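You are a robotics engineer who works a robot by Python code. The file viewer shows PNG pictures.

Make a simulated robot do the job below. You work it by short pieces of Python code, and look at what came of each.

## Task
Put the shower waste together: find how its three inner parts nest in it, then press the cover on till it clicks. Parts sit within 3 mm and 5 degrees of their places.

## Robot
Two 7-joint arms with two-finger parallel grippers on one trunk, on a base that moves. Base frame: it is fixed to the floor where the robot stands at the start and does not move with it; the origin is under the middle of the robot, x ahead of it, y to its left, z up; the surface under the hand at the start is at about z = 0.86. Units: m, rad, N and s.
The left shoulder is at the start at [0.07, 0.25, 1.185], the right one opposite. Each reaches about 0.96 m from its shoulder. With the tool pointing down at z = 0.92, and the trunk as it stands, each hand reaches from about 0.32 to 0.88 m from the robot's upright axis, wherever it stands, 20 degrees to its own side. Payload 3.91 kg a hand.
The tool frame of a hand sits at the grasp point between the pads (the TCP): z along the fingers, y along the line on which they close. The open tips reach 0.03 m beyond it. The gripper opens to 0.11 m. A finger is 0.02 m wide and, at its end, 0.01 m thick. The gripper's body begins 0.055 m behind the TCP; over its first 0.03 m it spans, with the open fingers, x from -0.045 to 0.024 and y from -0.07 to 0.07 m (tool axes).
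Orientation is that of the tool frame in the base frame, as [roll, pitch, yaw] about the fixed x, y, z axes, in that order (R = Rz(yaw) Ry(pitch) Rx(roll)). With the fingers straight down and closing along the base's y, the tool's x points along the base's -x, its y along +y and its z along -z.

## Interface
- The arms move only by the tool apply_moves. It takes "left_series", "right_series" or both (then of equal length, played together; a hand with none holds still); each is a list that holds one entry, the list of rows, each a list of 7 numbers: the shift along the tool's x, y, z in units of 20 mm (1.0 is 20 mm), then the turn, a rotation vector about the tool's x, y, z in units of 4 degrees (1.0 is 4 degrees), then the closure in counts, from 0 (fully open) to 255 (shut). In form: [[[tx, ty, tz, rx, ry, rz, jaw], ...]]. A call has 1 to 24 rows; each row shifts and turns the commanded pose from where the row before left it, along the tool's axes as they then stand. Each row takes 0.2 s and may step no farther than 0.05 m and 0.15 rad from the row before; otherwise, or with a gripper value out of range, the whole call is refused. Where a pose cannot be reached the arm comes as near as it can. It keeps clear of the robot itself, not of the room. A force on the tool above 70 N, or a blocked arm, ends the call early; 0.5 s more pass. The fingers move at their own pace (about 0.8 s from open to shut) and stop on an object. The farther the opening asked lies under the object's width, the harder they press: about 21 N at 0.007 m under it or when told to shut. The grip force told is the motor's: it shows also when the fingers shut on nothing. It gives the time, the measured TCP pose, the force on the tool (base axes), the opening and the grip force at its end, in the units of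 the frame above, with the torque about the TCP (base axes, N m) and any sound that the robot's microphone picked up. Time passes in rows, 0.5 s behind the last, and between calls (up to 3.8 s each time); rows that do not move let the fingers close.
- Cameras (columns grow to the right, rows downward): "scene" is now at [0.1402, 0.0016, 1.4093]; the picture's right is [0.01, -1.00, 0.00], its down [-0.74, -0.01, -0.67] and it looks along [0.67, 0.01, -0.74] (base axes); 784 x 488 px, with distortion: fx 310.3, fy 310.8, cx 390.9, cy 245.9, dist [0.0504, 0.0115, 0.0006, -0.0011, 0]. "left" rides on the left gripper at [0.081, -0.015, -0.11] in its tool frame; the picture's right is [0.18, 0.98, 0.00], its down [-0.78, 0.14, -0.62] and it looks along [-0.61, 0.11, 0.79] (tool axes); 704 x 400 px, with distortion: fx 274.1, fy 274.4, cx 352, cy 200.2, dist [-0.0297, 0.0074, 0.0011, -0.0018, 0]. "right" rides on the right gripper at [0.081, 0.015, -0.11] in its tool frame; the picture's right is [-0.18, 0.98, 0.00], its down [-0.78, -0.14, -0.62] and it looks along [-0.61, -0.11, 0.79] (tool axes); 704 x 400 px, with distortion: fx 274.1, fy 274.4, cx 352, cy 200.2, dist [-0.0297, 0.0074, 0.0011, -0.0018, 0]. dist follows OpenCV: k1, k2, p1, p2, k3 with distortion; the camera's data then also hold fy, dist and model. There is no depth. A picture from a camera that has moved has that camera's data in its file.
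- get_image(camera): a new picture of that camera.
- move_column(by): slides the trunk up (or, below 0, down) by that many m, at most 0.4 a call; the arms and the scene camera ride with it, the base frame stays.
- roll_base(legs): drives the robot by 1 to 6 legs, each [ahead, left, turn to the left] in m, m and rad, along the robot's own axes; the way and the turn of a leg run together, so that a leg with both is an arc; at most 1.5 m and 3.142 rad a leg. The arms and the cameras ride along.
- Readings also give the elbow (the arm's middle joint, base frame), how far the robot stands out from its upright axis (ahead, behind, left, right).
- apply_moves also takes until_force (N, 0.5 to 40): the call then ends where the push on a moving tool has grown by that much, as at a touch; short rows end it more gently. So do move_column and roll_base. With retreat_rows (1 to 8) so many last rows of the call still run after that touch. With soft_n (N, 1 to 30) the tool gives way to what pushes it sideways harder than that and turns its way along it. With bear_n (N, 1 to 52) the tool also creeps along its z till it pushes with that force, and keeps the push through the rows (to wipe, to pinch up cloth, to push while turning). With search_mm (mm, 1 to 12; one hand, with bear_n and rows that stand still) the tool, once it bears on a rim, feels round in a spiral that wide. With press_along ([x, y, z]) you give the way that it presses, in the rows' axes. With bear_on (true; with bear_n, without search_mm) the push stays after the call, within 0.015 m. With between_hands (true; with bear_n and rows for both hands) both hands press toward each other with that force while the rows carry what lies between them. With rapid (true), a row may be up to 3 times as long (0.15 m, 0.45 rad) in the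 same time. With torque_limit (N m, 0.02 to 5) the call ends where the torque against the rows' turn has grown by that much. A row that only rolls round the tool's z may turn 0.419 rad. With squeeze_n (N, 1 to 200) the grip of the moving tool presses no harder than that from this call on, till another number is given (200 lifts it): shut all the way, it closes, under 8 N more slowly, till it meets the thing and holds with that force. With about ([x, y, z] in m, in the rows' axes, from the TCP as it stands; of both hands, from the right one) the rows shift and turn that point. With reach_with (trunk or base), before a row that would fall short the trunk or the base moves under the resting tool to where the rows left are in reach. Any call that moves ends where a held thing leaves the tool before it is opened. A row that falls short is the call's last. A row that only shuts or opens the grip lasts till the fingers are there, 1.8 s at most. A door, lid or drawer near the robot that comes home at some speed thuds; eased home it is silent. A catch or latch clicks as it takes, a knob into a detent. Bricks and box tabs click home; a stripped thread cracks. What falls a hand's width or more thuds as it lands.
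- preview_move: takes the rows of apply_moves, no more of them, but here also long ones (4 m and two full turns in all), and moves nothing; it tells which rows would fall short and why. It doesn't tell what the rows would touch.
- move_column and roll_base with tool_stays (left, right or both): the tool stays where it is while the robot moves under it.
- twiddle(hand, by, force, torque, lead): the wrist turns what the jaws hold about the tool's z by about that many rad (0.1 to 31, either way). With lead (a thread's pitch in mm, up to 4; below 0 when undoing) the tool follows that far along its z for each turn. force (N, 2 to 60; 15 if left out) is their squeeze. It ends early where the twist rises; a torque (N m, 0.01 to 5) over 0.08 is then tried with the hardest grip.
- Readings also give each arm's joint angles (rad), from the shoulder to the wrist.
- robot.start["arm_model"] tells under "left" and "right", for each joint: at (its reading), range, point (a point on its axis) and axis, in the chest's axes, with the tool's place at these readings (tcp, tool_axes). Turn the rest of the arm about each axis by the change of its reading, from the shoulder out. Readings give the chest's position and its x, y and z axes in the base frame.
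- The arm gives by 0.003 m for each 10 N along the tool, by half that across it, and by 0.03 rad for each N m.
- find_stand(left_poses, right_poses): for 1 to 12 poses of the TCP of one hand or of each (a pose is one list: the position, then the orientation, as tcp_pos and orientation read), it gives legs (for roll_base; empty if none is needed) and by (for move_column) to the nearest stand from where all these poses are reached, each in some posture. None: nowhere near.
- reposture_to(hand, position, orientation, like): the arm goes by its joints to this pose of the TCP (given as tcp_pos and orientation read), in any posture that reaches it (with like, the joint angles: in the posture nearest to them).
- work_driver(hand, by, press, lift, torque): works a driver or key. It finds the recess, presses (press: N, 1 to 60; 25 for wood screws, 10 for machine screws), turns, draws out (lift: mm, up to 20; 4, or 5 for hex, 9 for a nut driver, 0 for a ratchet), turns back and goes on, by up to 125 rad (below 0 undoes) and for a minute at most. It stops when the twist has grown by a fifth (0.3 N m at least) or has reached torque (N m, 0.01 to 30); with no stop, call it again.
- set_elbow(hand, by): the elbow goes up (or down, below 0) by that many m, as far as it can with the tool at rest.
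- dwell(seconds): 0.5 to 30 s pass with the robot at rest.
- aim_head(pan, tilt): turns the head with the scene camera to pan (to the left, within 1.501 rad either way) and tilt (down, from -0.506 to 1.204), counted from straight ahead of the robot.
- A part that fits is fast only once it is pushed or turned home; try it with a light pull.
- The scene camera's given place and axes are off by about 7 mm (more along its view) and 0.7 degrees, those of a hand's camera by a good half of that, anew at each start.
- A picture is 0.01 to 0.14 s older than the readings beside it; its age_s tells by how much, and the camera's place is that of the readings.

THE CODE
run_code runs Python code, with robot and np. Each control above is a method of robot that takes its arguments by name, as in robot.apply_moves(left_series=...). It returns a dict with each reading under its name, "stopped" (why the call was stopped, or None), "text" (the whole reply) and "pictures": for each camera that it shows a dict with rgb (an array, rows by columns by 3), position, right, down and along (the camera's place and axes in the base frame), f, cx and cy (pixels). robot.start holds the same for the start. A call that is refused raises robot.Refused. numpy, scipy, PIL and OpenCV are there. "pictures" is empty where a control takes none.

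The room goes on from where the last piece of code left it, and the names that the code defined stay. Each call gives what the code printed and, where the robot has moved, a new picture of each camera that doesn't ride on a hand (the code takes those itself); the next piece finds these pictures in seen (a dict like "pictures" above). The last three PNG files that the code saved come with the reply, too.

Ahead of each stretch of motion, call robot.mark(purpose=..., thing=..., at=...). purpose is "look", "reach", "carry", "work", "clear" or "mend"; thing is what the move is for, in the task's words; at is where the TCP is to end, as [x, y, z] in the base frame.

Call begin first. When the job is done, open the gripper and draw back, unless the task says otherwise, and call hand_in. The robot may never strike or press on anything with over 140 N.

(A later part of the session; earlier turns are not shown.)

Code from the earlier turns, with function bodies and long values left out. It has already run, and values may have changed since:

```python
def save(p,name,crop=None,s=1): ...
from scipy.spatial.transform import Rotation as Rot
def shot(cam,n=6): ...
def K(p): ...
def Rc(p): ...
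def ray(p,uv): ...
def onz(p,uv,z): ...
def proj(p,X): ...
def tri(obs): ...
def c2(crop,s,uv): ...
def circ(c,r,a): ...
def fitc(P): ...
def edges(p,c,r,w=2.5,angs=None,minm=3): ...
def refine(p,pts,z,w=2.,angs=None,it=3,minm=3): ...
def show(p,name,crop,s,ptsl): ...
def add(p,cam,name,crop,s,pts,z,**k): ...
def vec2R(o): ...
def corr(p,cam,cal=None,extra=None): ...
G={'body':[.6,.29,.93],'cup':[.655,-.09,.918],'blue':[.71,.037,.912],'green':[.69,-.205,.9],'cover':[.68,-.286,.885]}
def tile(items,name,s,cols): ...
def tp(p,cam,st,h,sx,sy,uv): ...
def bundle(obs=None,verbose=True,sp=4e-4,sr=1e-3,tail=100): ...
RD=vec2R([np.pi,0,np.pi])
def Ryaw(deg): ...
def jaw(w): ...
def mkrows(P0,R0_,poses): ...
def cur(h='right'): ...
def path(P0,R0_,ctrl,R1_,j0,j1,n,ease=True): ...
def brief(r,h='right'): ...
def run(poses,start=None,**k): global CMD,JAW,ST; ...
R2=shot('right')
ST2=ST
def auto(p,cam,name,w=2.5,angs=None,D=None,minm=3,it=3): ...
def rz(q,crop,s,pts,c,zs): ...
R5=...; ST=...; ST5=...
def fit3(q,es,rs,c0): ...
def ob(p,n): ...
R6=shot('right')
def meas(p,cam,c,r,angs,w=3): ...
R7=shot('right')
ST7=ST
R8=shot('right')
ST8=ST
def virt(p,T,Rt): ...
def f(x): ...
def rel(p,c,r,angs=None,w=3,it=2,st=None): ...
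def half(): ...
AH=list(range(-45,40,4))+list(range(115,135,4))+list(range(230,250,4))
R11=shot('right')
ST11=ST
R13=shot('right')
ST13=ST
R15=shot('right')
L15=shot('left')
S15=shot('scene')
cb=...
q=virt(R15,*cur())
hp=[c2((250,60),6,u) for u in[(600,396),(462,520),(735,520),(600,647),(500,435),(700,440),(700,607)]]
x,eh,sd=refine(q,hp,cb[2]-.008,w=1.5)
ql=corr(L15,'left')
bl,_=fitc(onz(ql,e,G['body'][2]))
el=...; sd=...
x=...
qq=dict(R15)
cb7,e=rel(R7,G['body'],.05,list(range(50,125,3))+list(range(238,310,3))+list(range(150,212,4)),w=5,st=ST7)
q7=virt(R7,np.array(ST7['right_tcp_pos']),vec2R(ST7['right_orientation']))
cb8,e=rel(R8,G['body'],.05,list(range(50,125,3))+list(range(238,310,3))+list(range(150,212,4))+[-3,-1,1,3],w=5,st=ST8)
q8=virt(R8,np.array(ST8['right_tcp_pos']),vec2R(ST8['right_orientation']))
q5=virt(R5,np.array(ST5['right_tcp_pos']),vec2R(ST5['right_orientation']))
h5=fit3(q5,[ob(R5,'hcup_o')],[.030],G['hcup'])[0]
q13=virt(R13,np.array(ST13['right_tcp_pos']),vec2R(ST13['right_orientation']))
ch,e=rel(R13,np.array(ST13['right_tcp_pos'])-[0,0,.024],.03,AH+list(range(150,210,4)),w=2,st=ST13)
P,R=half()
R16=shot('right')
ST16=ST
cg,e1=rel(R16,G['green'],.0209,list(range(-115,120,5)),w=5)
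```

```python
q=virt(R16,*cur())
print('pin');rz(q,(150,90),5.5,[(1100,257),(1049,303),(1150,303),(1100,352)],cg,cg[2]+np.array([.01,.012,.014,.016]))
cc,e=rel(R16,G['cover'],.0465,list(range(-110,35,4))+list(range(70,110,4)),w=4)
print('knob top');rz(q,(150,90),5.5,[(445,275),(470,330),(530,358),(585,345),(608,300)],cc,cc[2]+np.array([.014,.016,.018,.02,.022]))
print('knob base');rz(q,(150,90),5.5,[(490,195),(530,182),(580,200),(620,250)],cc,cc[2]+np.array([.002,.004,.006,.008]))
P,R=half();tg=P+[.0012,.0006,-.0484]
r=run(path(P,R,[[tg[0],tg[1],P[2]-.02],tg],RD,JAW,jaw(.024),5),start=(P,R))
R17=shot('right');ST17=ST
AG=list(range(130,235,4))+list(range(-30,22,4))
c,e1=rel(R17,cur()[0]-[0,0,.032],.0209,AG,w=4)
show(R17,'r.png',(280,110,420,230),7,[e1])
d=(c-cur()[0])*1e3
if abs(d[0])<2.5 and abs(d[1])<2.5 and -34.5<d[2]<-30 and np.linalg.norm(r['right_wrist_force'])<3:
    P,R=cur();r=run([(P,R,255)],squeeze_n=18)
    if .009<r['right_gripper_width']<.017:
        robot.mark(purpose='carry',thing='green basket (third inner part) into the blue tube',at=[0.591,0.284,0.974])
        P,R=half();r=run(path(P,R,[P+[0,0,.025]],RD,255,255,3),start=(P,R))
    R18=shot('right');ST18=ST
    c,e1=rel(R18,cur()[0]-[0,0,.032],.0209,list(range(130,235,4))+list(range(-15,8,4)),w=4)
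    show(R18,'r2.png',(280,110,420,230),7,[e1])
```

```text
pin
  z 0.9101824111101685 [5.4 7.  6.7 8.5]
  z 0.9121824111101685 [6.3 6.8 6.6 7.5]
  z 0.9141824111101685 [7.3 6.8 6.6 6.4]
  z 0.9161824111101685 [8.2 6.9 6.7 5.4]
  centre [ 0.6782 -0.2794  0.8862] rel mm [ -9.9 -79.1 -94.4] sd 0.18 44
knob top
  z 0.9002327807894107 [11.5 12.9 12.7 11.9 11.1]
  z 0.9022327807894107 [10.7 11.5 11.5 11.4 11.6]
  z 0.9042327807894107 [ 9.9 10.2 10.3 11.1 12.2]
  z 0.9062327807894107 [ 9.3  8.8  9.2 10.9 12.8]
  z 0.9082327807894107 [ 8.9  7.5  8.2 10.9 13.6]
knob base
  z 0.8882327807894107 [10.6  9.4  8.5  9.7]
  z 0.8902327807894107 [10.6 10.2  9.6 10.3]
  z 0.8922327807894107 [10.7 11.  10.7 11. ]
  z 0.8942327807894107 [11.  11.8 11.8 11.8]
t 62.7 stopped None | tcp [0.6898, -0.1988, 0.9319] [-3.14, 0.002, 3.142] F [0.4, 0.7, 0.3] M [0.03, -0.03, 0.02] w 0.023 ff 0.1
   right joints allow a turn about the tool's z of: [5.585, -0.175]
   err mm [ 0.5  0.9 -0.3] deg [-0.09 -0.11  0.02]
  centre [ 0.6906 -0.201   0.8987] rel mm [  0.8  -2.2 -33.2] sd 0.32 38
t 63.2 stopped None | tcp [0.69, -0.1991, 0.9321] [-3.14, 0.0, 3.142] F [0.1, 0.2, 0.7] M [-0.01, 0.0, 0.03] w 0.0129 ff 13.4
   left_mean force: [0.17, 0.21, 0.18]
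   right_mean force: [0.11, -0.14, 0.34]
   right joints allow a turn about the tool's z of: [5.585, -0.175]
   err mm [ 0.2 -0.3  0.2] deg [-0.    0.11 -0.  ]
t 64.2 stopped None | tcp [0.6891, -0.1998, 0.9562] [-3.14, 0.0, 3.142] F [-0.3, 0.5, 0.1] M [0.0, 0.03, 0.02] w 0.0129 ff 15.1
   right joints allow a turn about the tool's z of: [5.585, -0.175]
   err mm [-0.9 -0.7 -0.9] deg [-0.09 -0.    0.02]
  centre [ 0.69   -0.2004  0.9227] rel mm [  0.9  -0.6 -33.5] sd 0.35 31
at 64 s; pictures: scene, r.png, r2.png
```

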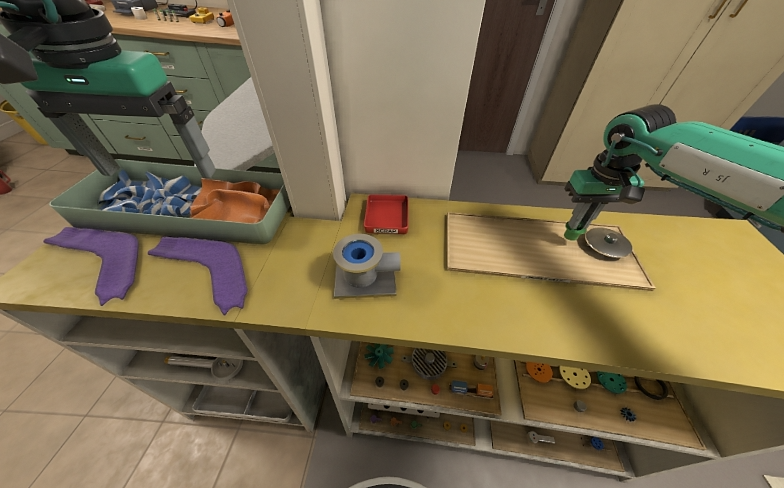

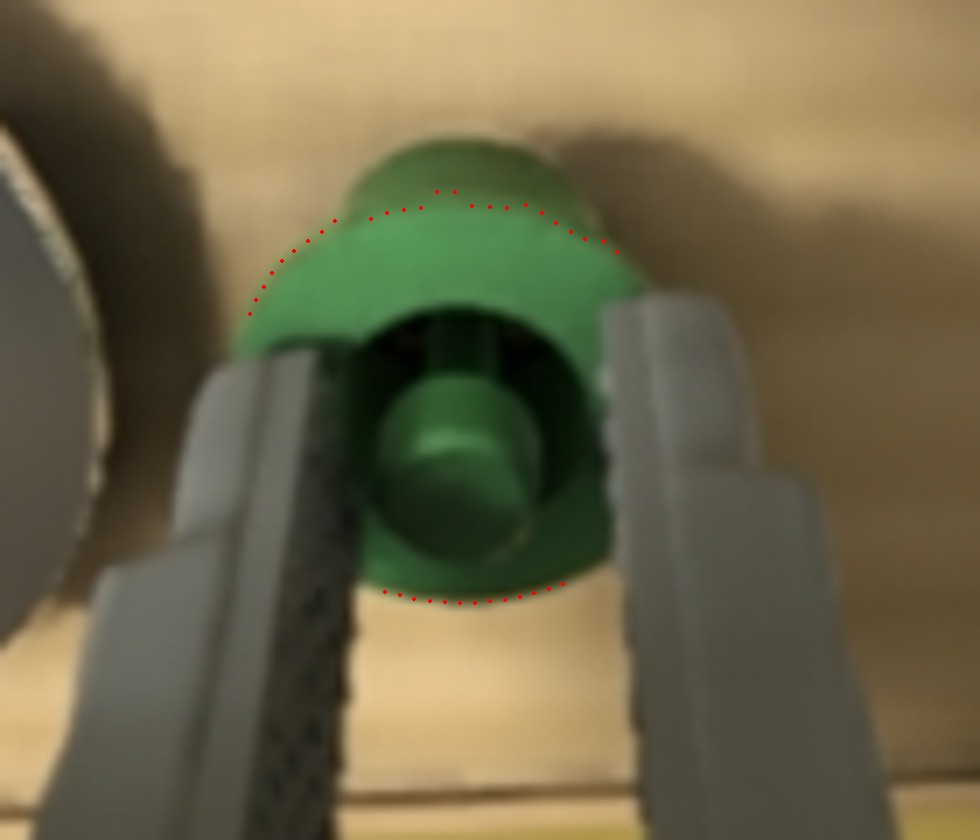

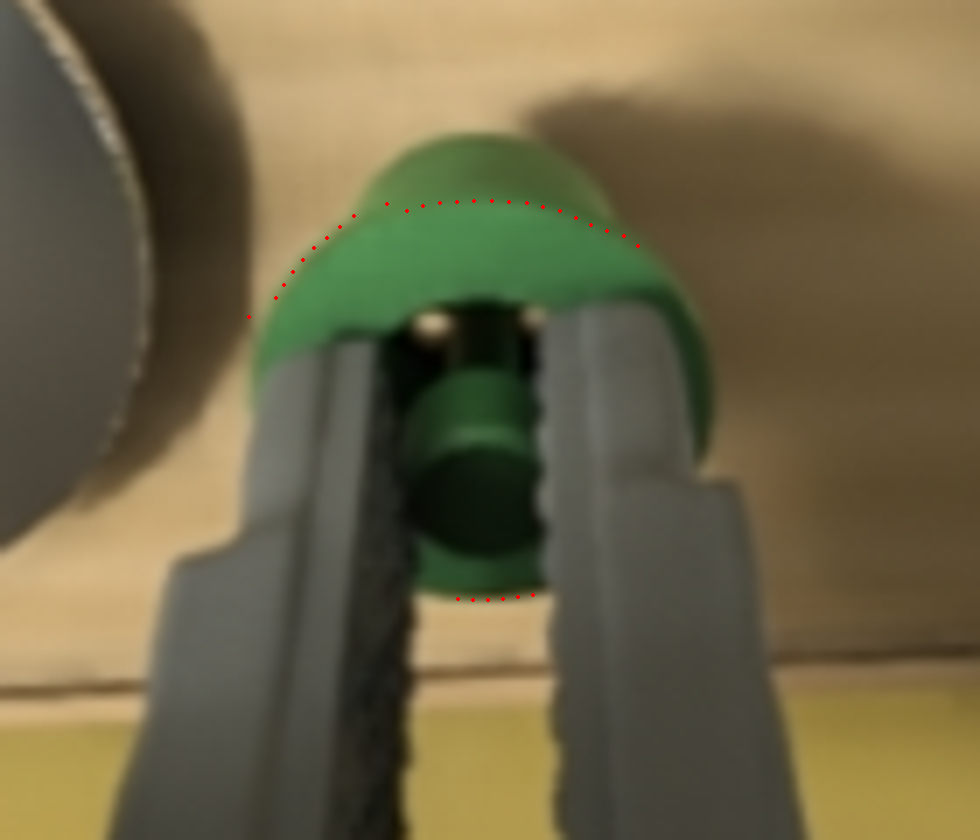

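```python
P,R=half()
r=run(path(P,R,[[.68,-.18,1.05],[.605,.21,1.05],[.5908,.284,1.02]],RD,255,255,15),start=(P,R))
R19=shot('right');ST19=ST
ch,e1=rel(R19,cur()[0]-[0,0,.0325],.0209,list(range(130,235,4))+list(range(-15,8,4)),w=3)
cb,e2=rel(R19,G['body'],.05,list(range(60,125,3))+list(range(240,310,3))+list(range(150,212,4)),w=4)
show(R19,'r.png',(250,50,450,230),6,[e1,e2])
```

```text
t 68.3 stopped None | tcp [0.5932, 0.2854, 1.0219] [-3.14, 0.0, 3.142] F [0.4, -0.2, 0.1] M [0.0, 0.02, 0.0] w 0.0129 ff 15.7
   right joints allow a turn about the tool's z of: [4.712, -1.222]
   err mm [2.4 1.4 1.9] deg [-0.09 -0.    0.02]
  centre [0.5917 0.286  0.9919] rel mm [ -1.5   0.6 -30. ] sd 0.29 24
  centre [0.593  0.284  0.9451] rel mm [ -0.2  -1.4 -76.8] sd 0.22 61
at 68 s; pictures: scene, r.png
```

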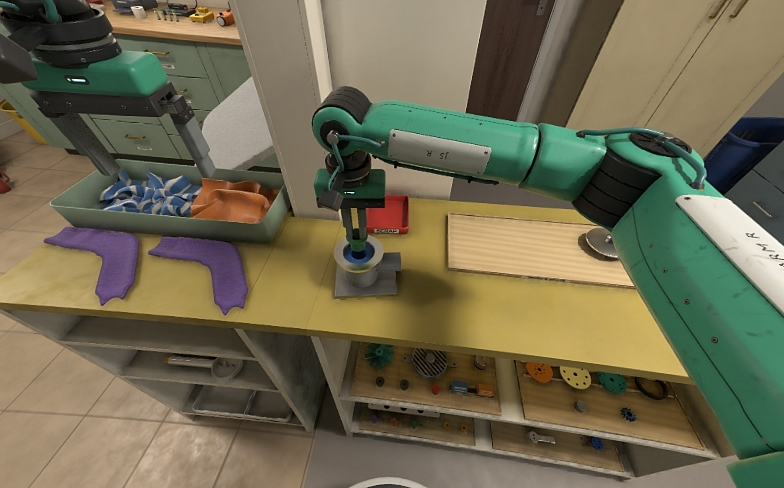

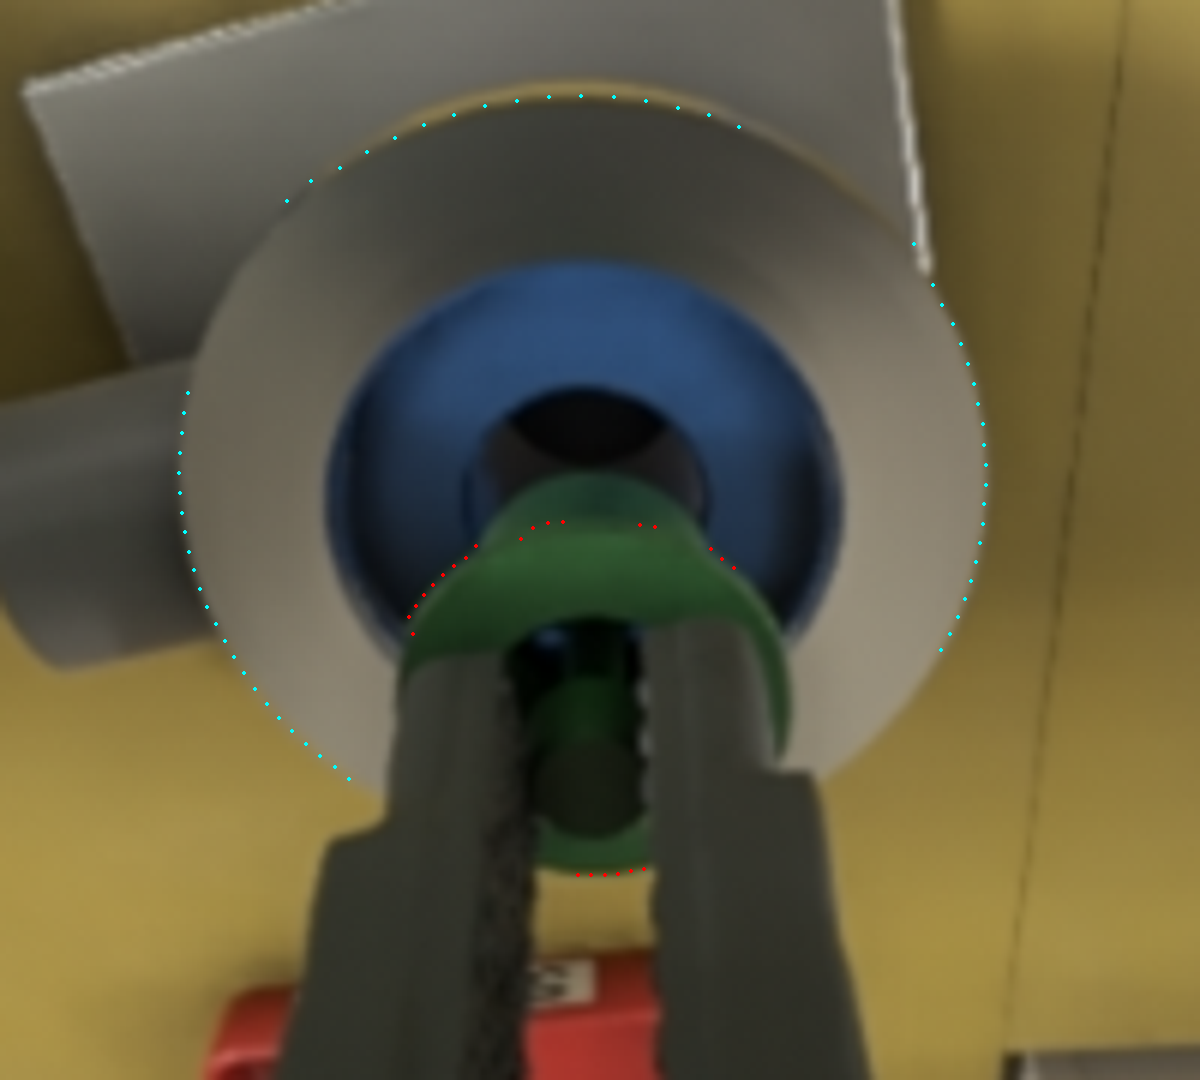

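```python
P,R=half();B=P[:2]+[-.0003,-.0016]
zs=P[2]-np.r_[np.arange(.005,.0401,.005),np.arange(.043,.0551,.003)]
r=run([([*B,z],RD,255) for z in zs],start=(P,R),until_force=7)
R20=shot('right');ST20=ST
cb,e2=rel(R20,G['body'],.05,list(range(45,125,3))+list(range(240,315,3))+list(range(150,212,4)),w=4)
show(R20,'r.png',(250,70,450,250),6,[e2])
```

```text
t 71.3 stopped stopped in row 13 (right hand): the force on the tool changed by as much as was asked; the commanded pose now lies on the row's line, as far along as the tool got | tcp [0.5913, 0.2843, 0.9735] [-3.14, 0.0, 3.142] F [0.6, 0.8, 0.5] M [0.02, 0.01, 0.02] w 0.0129 ff 15.0
   right joints allow a turn about the tool's z of: [4.887, -1.222]
   stopped in row 13 (right hand): the force on the tool changed by as much as was asked; the commanded pose now lies on the row's line, as far along as the tool got
   err mm [-1.6  0.5  6.6] deg [-0.09 -0.    0.02]
  centre [0.5912 0.2846 0.9432] rel mm [ -0.1   0.3 -30.3] sd 0.1 66
at 71 s; pictures: scene, r.png
```

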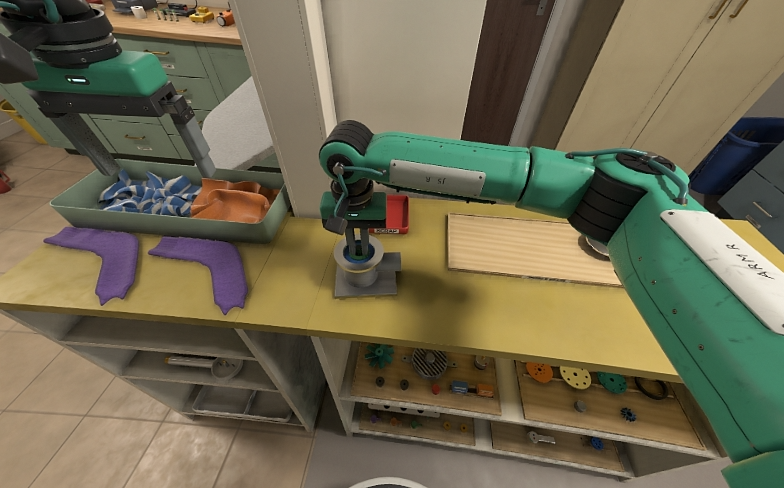

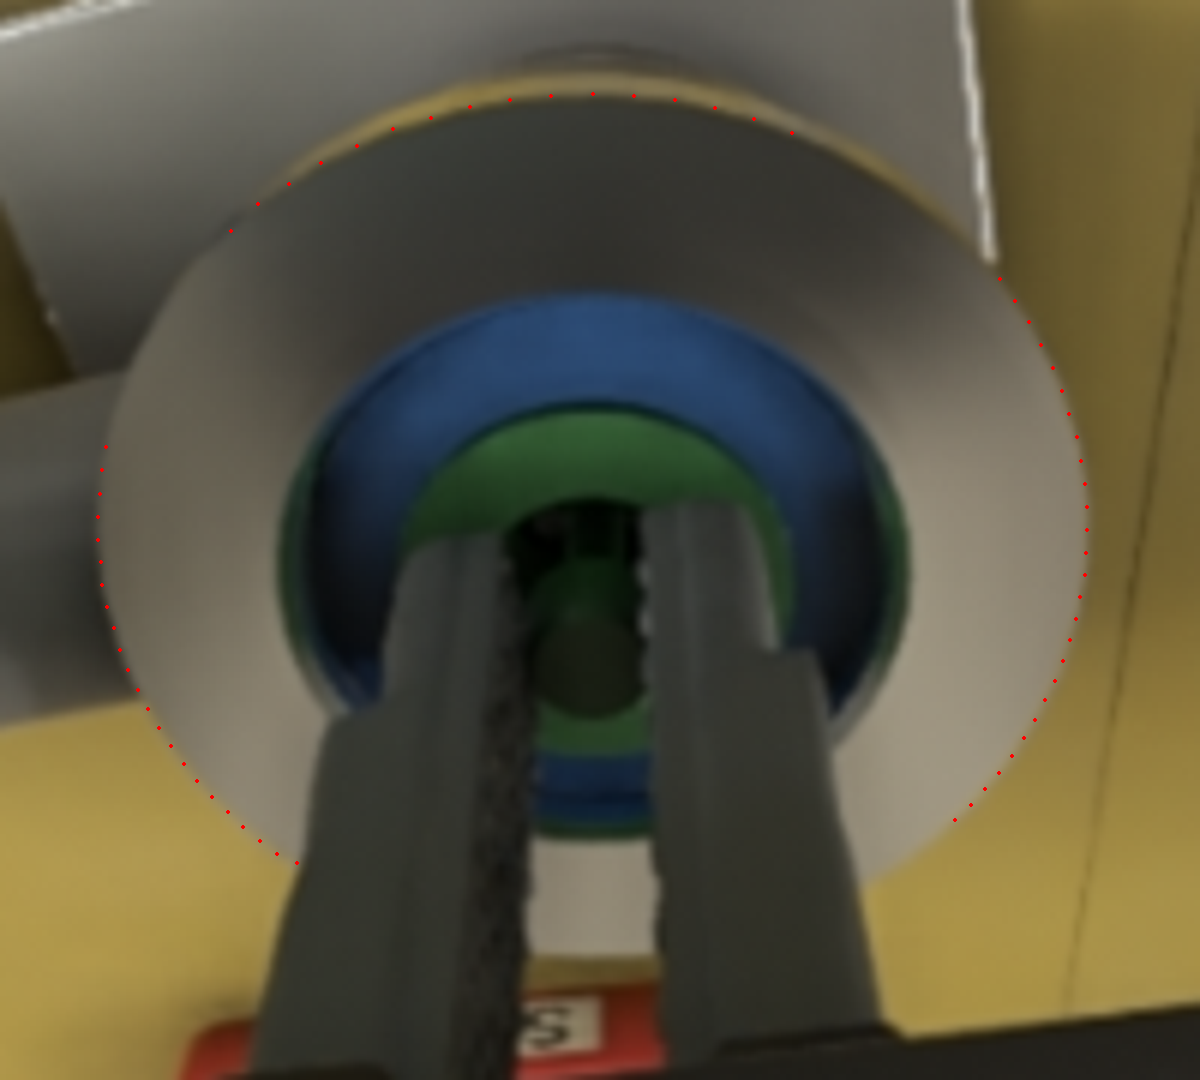

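```python
P,R=cur();robot.mark(purpose='clear',thing='green basket (third inner part)',at=[float(P[0]),float(P[1]),1.005])
j=jaw(.034)
r=run([(P,R,jaw(.024))]+path(P,R,[P+[0,0,.032]],R,jaw(.024),jaw(.042),3))
R21=shot('right');L21=shot('left');ST21=ST
cb,e2=rel(R21,G['body'],.05,list(range(80,125,3))+list(range(240,295,3))+list(range(150,212,4))+list(range(-20,25,4)),w=4)
cg,e1=rel(R21,cb-[0,0,.003],.0209,list(range(-100,105,5)),w=3)
q=virt(R21,*cur())
for dz in(.002,.003,.004):
    x,_=fitc(onz(q,e1,cb[2]-dz));print(dz,np.round((x[:2]-cb[:2])*1e3,1),round(x[2]*2e3,1))
show(R21,'r.png',(250,50,450,230),6,[e1,e2]);save(L21,'l.png',(90,30,230,150),7)
```

```text
t 73.0 stopped None | tcp [0.5916, 0.2845, 1.0062] [-3.141, 0.0, 3.142] F [0.8, 0.4, -0.2] M [-0.02, -0.02, -0.01] w 0.0429 ff 0.0
   right joints allow a turn about the tool's z of: [4.712, -1.222]
   err mm [0.3 0.2 0.7] deg [ 0.06  0.   -0.  ]
  centre [0.5919 0.2847 0.9441] rel mm [  0.3   0.2 -62.1] sd 0.19 59
  centre [0.5931 0.2843 0.9413] rel mm [  1.5  -0.2 -64.9] sd 0.06 41
0.002 [ 0.9 -0.3] 41.6
0.003 [ 1.4 -0.4] 41.9
0.004 [ 1.9 -0.5] 42.1
at 73 s; pictures: scene, r.png, l.png
```

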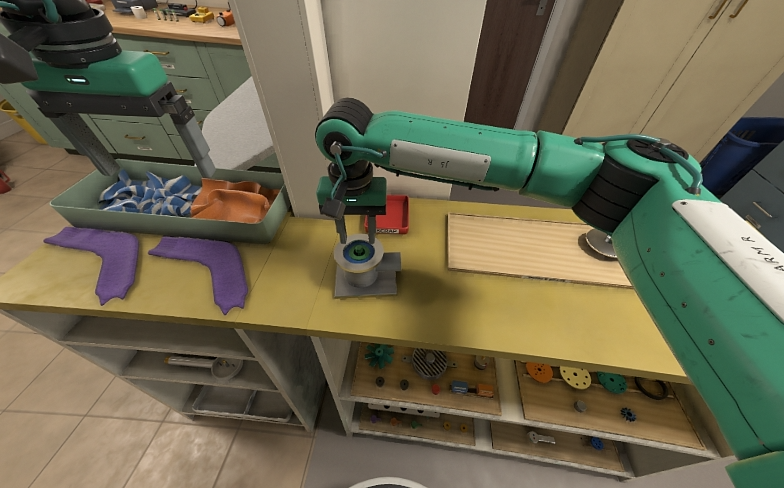

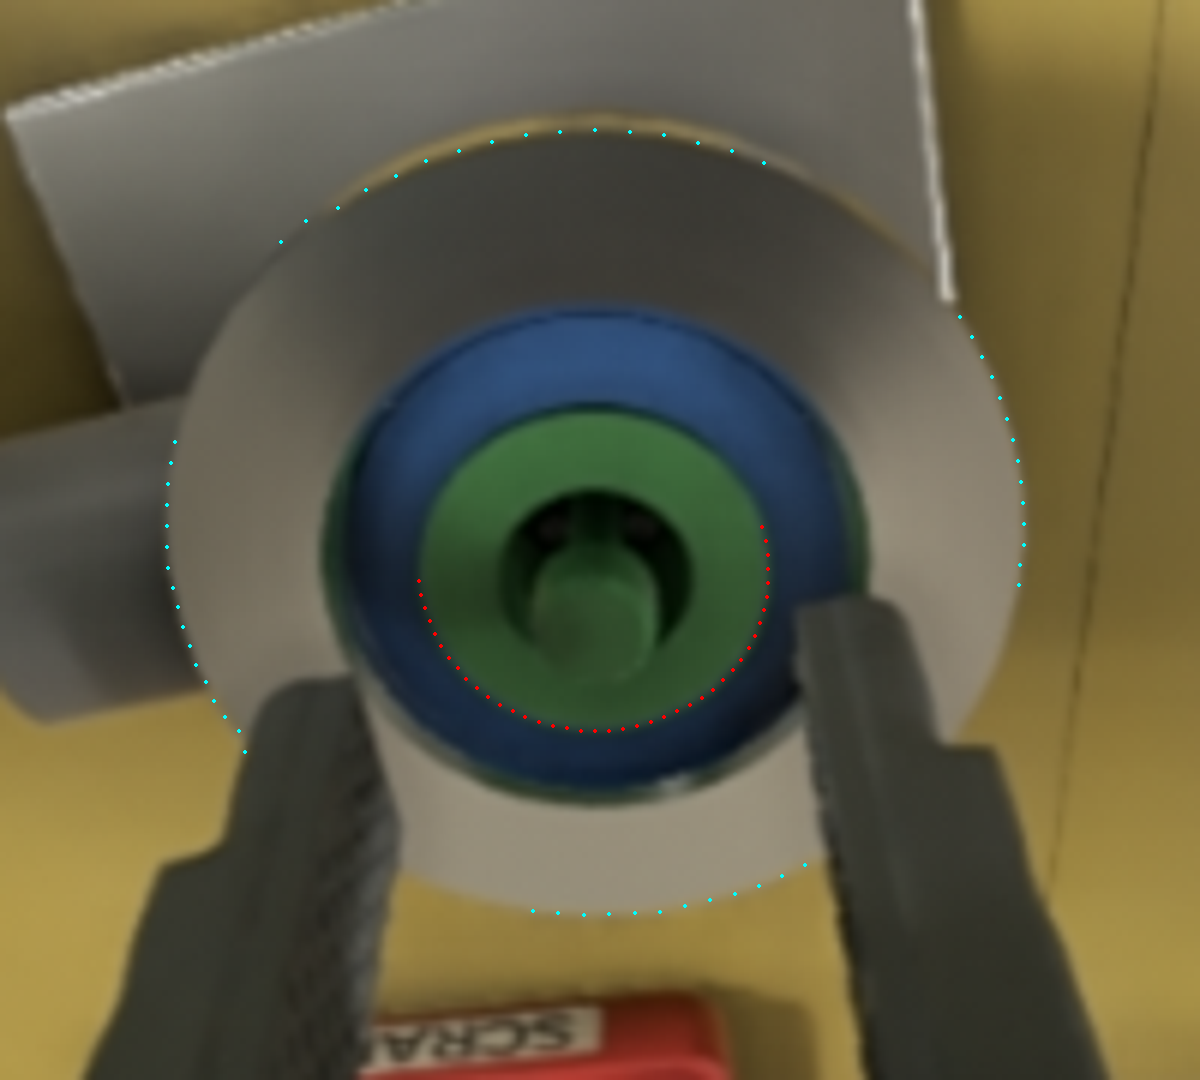

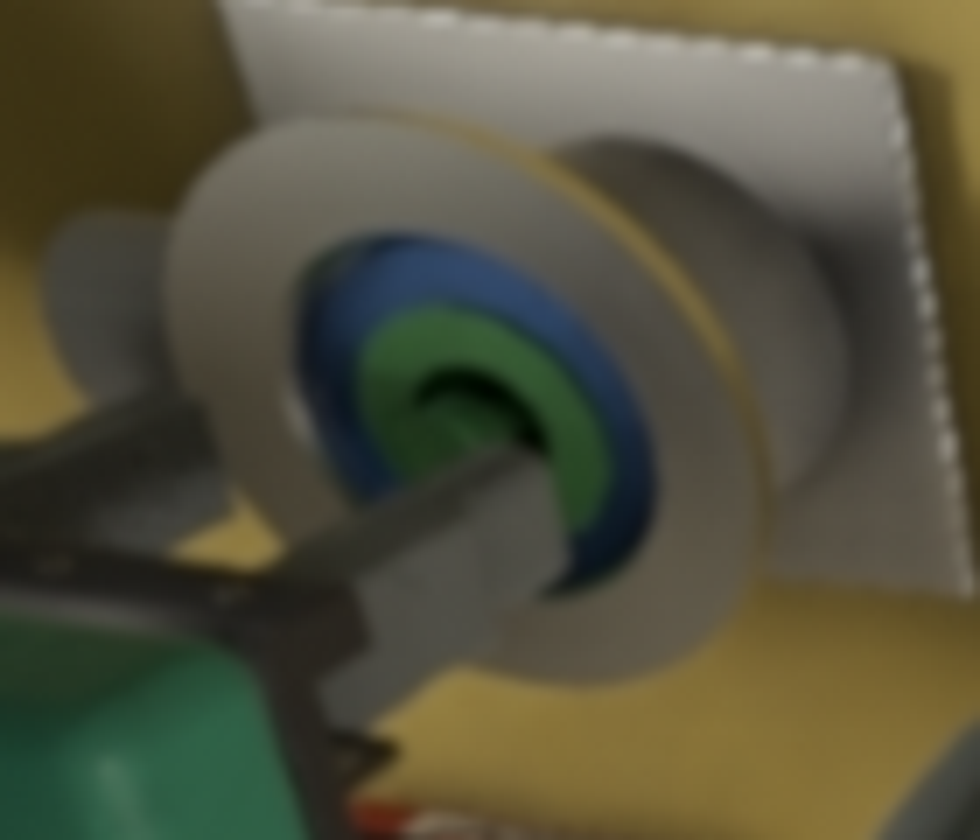

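```python
robot.mark(purpose='reach',thing='cover',at=[0.677,-0.279,0.924])
RC=Ryaw(-15)
P,R=half()
ps=path(P,R,[[.6,.24,1.03],[.67,-.24,1.03],[.6765,-.2775,.97]],RC,JAW,jaw(.044),16)
t=robot.preview_move(right_series=mkrows(P,R,ps+[([.677,-.279,.92],RC,0)]))['text'];print(t)
if 'every row' in t:
    r=run(ps,start=(P,R))
    R22=shot('right');S22=shot('scene');ST22=ST
    cc,e1=rel(R22,[.6775,-.2795,.887],.0465,list(range(55,100,3))+list(range(235,290,3))+list(range(-40,10,4)),w=5)
    show(R22,'r.png',(250,50,450,230),6,[e1]);save(S22,'s.png',(560,190,670,280),9)
```

```text
every row is in reach
t 77.2 stopped None | tcp [0.6761, -0.278, 0.9695] [3.137, -0.003, 2.877] F [0.7, 0.4, -0.8] M [-0.01, 0.03, -0.05] w 0.0429 ff 0.1
   right joints allow a turn about the tool's z of: [5.585, -0.349]
   err mm [-0.4 -0.5 -0.5] deg [ 0.3   0.1  -0.16]
  centre [ 0.676  -0.279   0.8906] rel mm [ -0.1  -1.  -78.9] sd 0.44 41
at 77 s; pictures: scene, r.png, s.png
```

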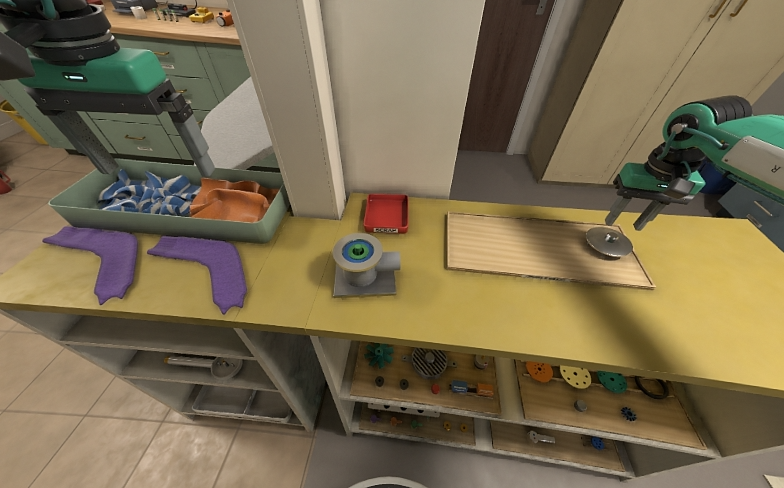

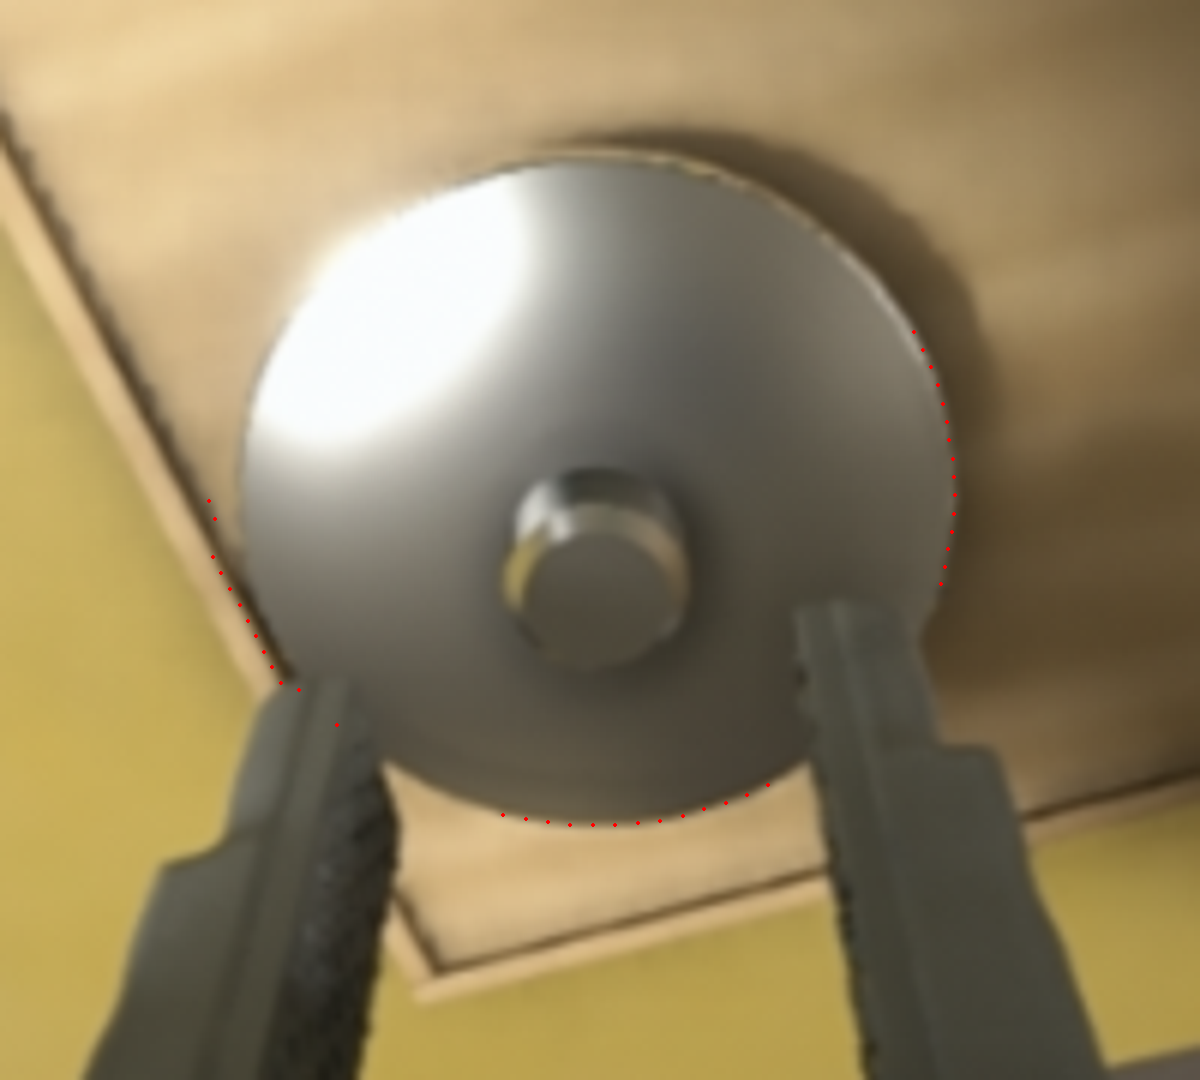

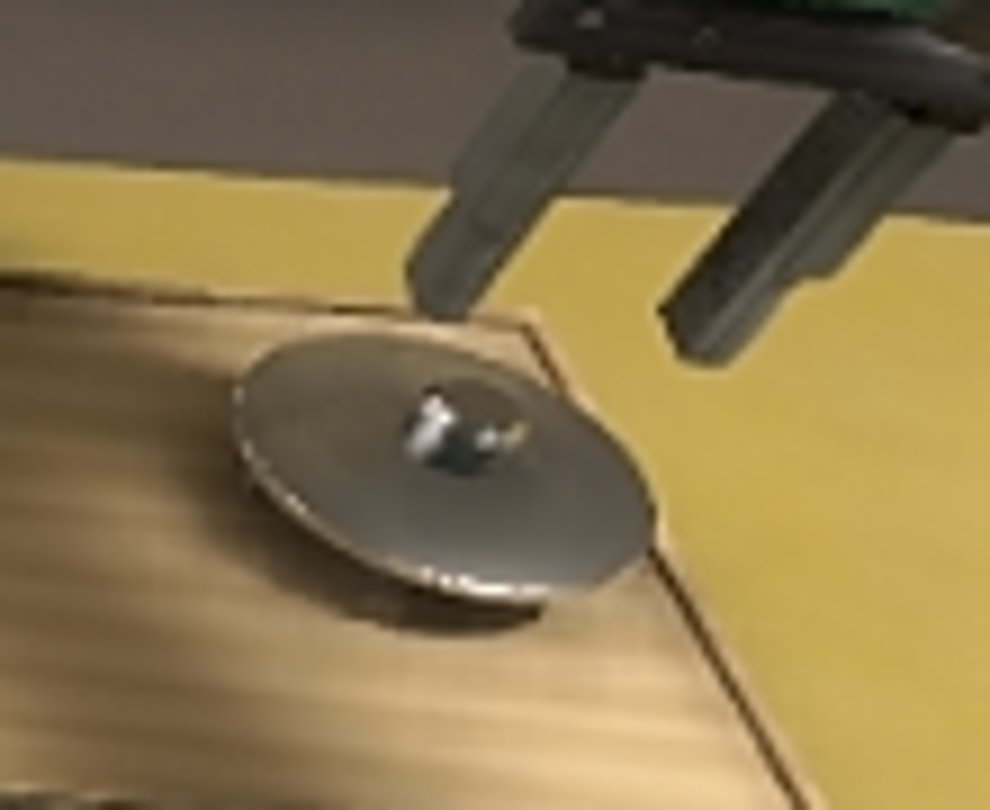

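```python
def vq(p,st): return virt(p,np.array(st['right_tcp_pos']),vec2R(st['right_orientation']))
q=vq(R22,ST22);cr22=(250,50)
x,e22,sd=refine(q,[c2(cr22,6,u) for u in[(241,480),(600,158),(955,490),(600,825),(420,785)]],.888,w=1.2,angs=list(range(65,100,3))+list(range(235,275,3))+list(range(-48,16,3))+list(range(150,185,4)));print(x,sd)
q16=vq(R16,ST16);x,e16,sd=refine(q16,proj(q16,circ([.6782,-.2794,.8862],.0465,np.arange(6.))),.888,w=1.2,angs=list(range(-50,35,3))+list(range(60,100,3))+list(range(-130,-100,3)));print(x,sd)
q2=vq(R2,ST2)
for z in(.885,.887,.889,.891):
    print(z,[np.round(fitc(onz(a,b,z))[0],4) for a,b in((q,e22),(q16,e16),(q2,ob(R2,'cover_o')))])
cc=np.r_[fitc(onz(q,e22,.888))[0][:2],.888]
print('knob base');rz(q,cr22,6,[(600,467),(535,490),(665,493),(516,530)],cc,[.89,.892,.894,.896])
print('knob top flat');rz(q,cr22,6,[(597,533),(522,600),(672,600),(595,668)],cc,[.904,.906,.908,.91])
show(R22,'r.png',(250,50,450,230),5,[e22])
```

```text
[ 0.6790482  -0.27850226  0.04556977] 0.000242815949393562
[ 0.67764659 -0.27859225  0.04602961] 0.00016883016250039546
0.885 [array([ 0.6803, -0.2791,  0.0463]), array([ 0.6787, -0.28  ,  0.0467]), array([ 0.6766, -0.2802,  0.0472])]
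0.887 [array([ 0.6794, -0.2787,  0.0458]), array([ 0.678 , -0.2791,  0.0463]), array([ 0.6757, -0.2785,  0.0468])]
0.889 [array([ 0.6786, -0.2783,  0.0454]), array([ 0.6773, -0.2781,  0.0458]), array([ 0.6747, -0.2768,  0.0464])]
0.891 [array([ 0.6777, -0.2779,  0.0449]), array([ 0.6765, -0.2772,  0.0454]), array([ 0.6738, -0.275 ,  0.0461])]
knob base
  z 0.89 [ 9.9 10.4 10.6 10.5]
  z 0.892 [10.7 11.  11.1 10.6]
  z 0.894 [11.6 11.5 11.7 10.7]
  z 0.896 [12.4 12.1 12.2 10.9]
knob top flat
  z 0.904 [ 7.6  9.3  9.1 10.6]
  z 0.906 [8.5 9.1 8.9 9.4]
  z 0.908 [9.4 9.  8.8 8.3]
  z 0.91 [10.4  9.1  8.9  7.2]
at 77 s; pictures: r.png
```

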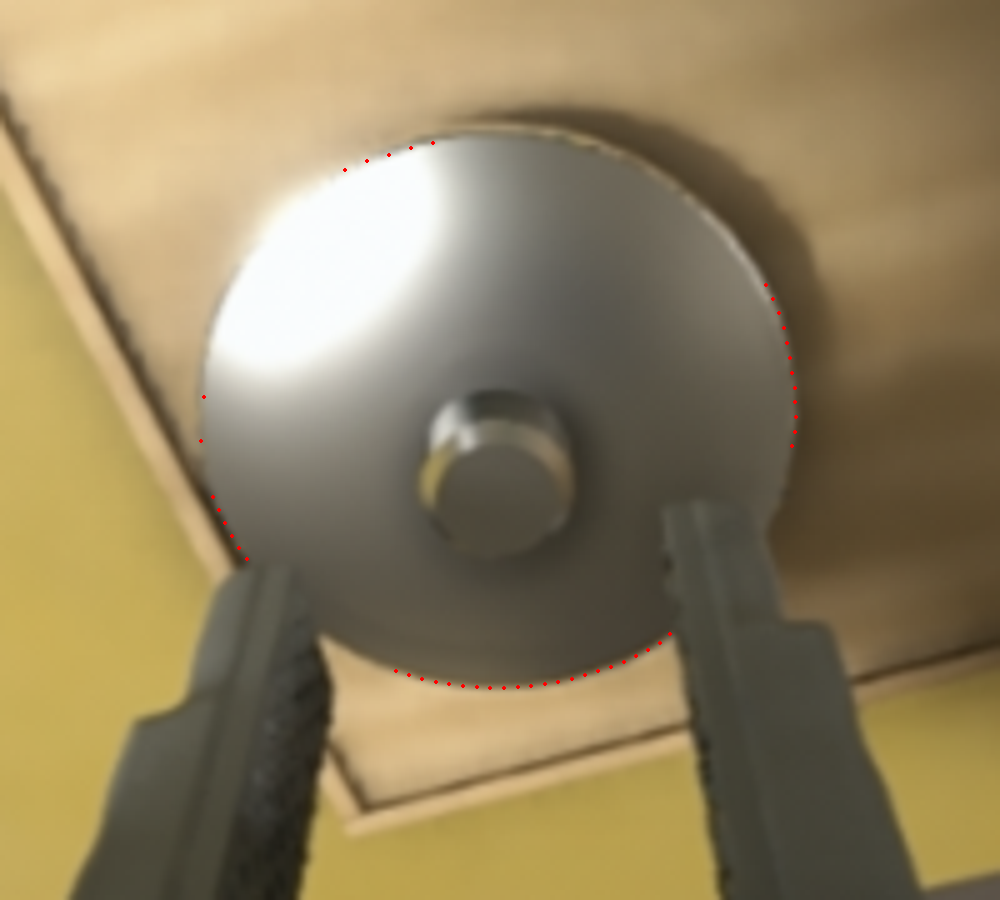

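```python
def half(Rn=None):
    Rn=RC if Rn is None else Rn
    P,R=cur();return P,Rot.from_rotvec(0.4*Rot.from_matrix(R@Rn.T).as_rotvec()).as_matrix()@Rn
P,R=half();tg=np.array([.6788,-.2786,.923])
r=run(path(P,R,[[tg[0],tg[1],P[2]-.02],tg],RC,JAW,jaw(.034),6),start=(P,R))
R23=shot('right');ST23=ST
AC=list(range(55,100,3))+list(range(228,250,3))+list(range(-32,-2,3))
c,e1=rel(R23,[.6792,-.2786,.887],.0459,AC,w=3)
show(R23,'r.png',(250,80,450,250),5,[e1])
d=(c-cur()[0])*1e3
if abs(d[0])<2 and abs(d[1])<2 and -37.5<d[2]<-33 and np.linalg.norm(r['right_wrist_force'])<5:
    P,R=cur();r=run([(P,R,255)],squeeze_n=200)
    if .017<r['right_gripper_width']<.025:
        robot.mark(purpose='carry',thing='cover onto the waste body',at=[0.591,0.284,0.99])
        P,R=half();r=run(path(P,R,[P+[0,0,.028]],RC,255,255,3),start=(P,R))
    R24=shot('right');S24=shot('scene');ST24=ST
    c,e1=rel(R24,cur()[0]-[0,0,.036],.0459,AC[:-10]+list(range(-24,-8,3)),w=3)
    show(R24,'r2.png',(250,80,450,250),5,[e1]);save(S24,'s.png',(560,190,670,280),9)
```

```text
t 78.7 stopped None | tcp [0.6773, -0.2782, 0.9228] [-3.14, 0.001, 2.875] F [0.1, -0.5, -1.0] M [0.01, 0.02, 0.0] w 0.0341 ff 0.1
   right joints allow a turn about the tool's z of: [5.585, -0.349]
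   err mm [-1.5  0.4 -0.2] deg [-0.1  -0.03 -0.27]
  centre [ 0.6777 -0.2791  0.8872] rel mm [  0.4  -0.9 -35.6] sd 0.12 30
t 79.3 stopped None | tcp [0.6774, -0.2784, 0.9233] [-3.14, 0.001, 2.875] F [-0.7, 0.7, 0.9] M [0.05, -0.01, 0.0] w 0.0209 ff 21.0
   left_mean force: [-0.16, 0.19, 0.01]
   right_mean force: [0.22, -0.12, 0.6]
   right joints allow a turn about the tool's z of: [5.585, -0.349]
   err mm [ 0.1 -0.2  0.5] deg [0. 0. 0.]
t 80.3 stopped None | tcp [0.6775, -0.2792, 0.9513] [-3.14, -0.001, 2.875] F [0.0, -0.1, -0.7] M [-0.02, 0.01, 0.02] w 0.021 ff 21.1
   right joints allow a turn about the tool's z of: [5.585, -0.349]
   err mm [ 0.1 -0.8  0. ] deg [-0.07  0.08 -0.27]
  centre [ 0.6779 -0.2795  0.9157] rel mm [  0.4  -0.3 -35.6] sd 0.17 29
at 80 s; pictures: scene, r.png, r2.png, s.png
```

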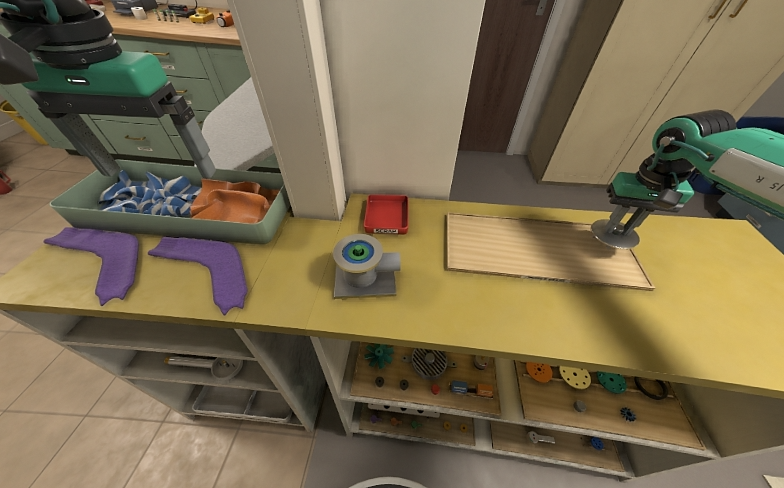

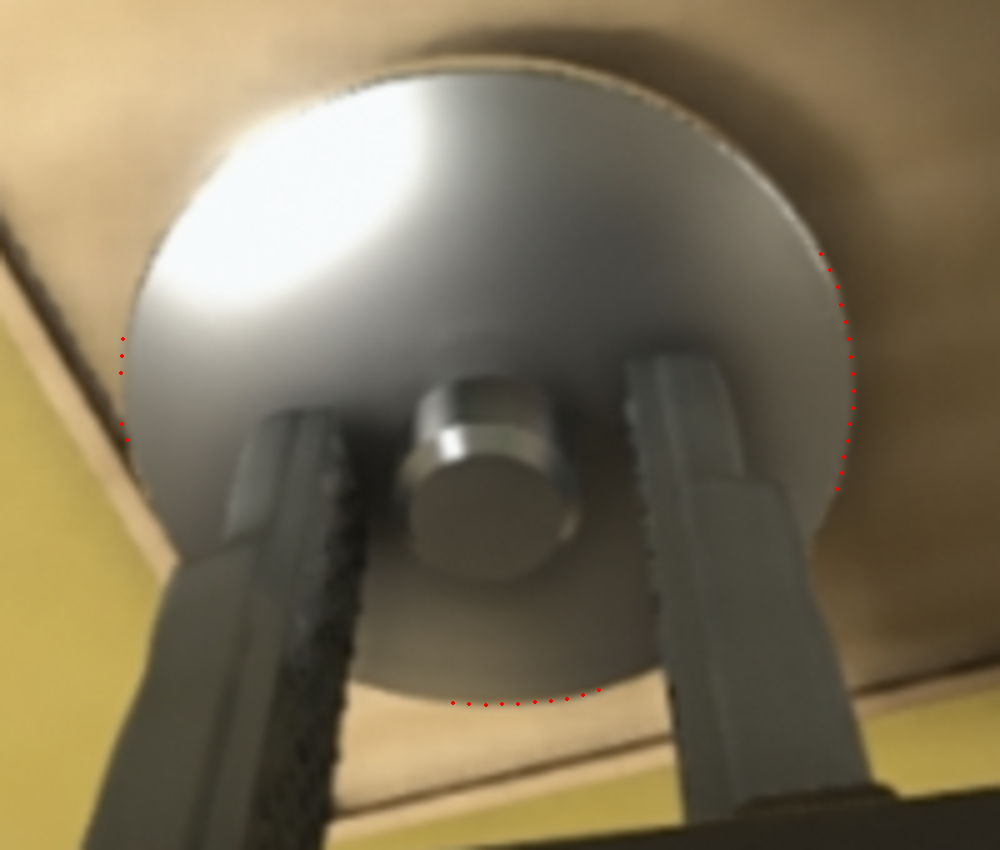

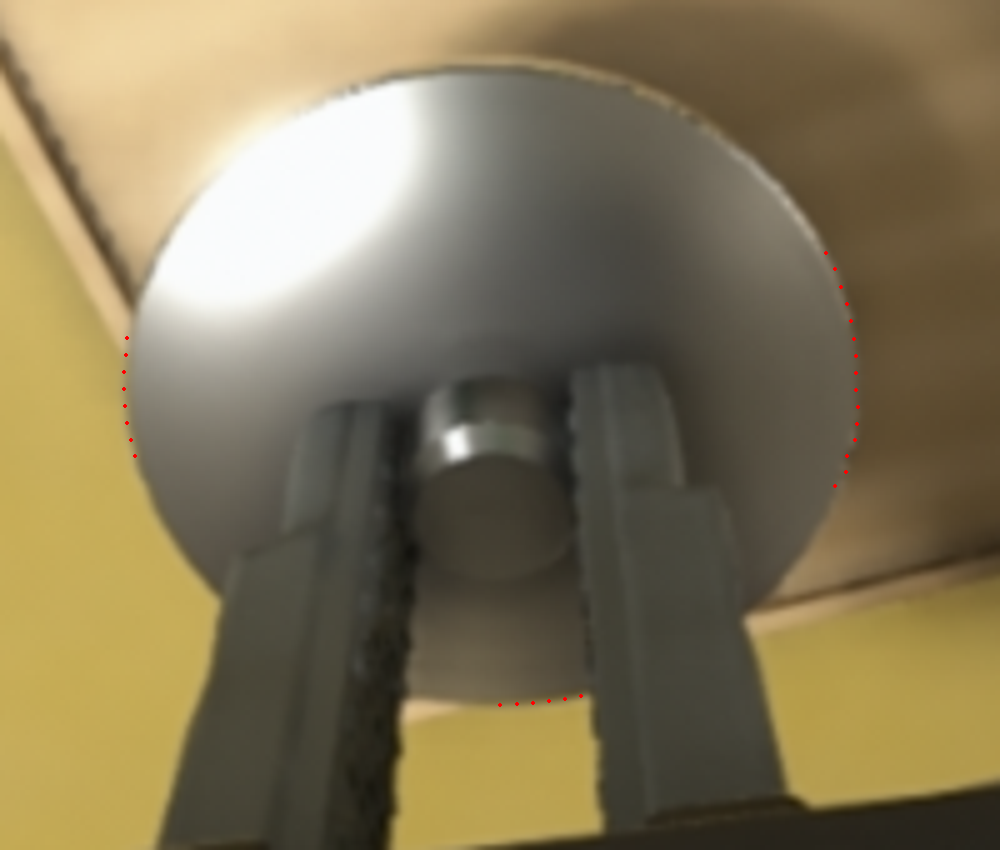

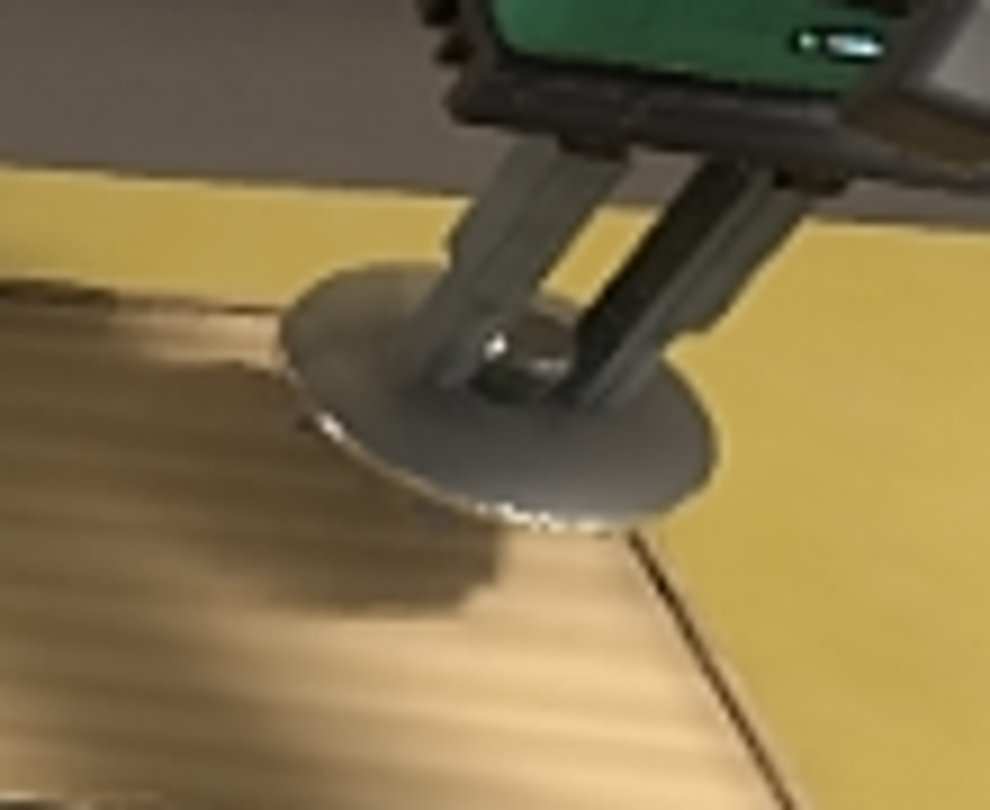

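```python
P,R=half()
ps=path(P,R,[[.67,-.26,1.05],[.605,.2,1.055],[.5905,.2832,1.03]],RC,255,255,18)
r=run(ps,start=(P,R))
R25=shot('right');L25=shot('left');S25=shot('scene');ST25=ST
AC2=AC[:-10]+list(range(-24,-8,3))
ch,e1=rel(R25,cur()[0]-[0,0,.036],.0459,AC2,w=2)
cb,e2=rel(R25,[.5915,.2845,.9442],.05,list(range(110,222,3)),w=4)
q=vq(R25,ST25);print(fitc(onz(q,e2,.9442))[0])
show(R25,'r.png',(250,40,450,240),5,[e1,e2]);save(L25,'l.png',(70,30,230,160),7);save(S25,'s.png',(320,205,410,305),9)
```

```text
t 85.0 stopped None | tcp [0.5894, 0.2835, 1.0292] [-3.141, 0.004, 2.884] F [0.9, -0.1, 0.3] M [-0.01, 0.01, -0.01] w 0.021 ff 21.6
   right joints allow a turn about the tool's z of: [4.538, -1.396]
   err mm [-1.1  0.3 -0.8] deg [-0.09 -0.21  0.24]
  centre [0.5905 0.283  0.9938] rel mm [  1.1  -0.5 -35.4] sd 0.17 29
  centre [0.5904 0.2837 0.9501] rel mm [  1.    0.2 -79.1] sd 0.28 35
[0.59285228 0.28251547 0.05144865]
at 85 s; pictures: scene, r.png, l.png, s.png
```

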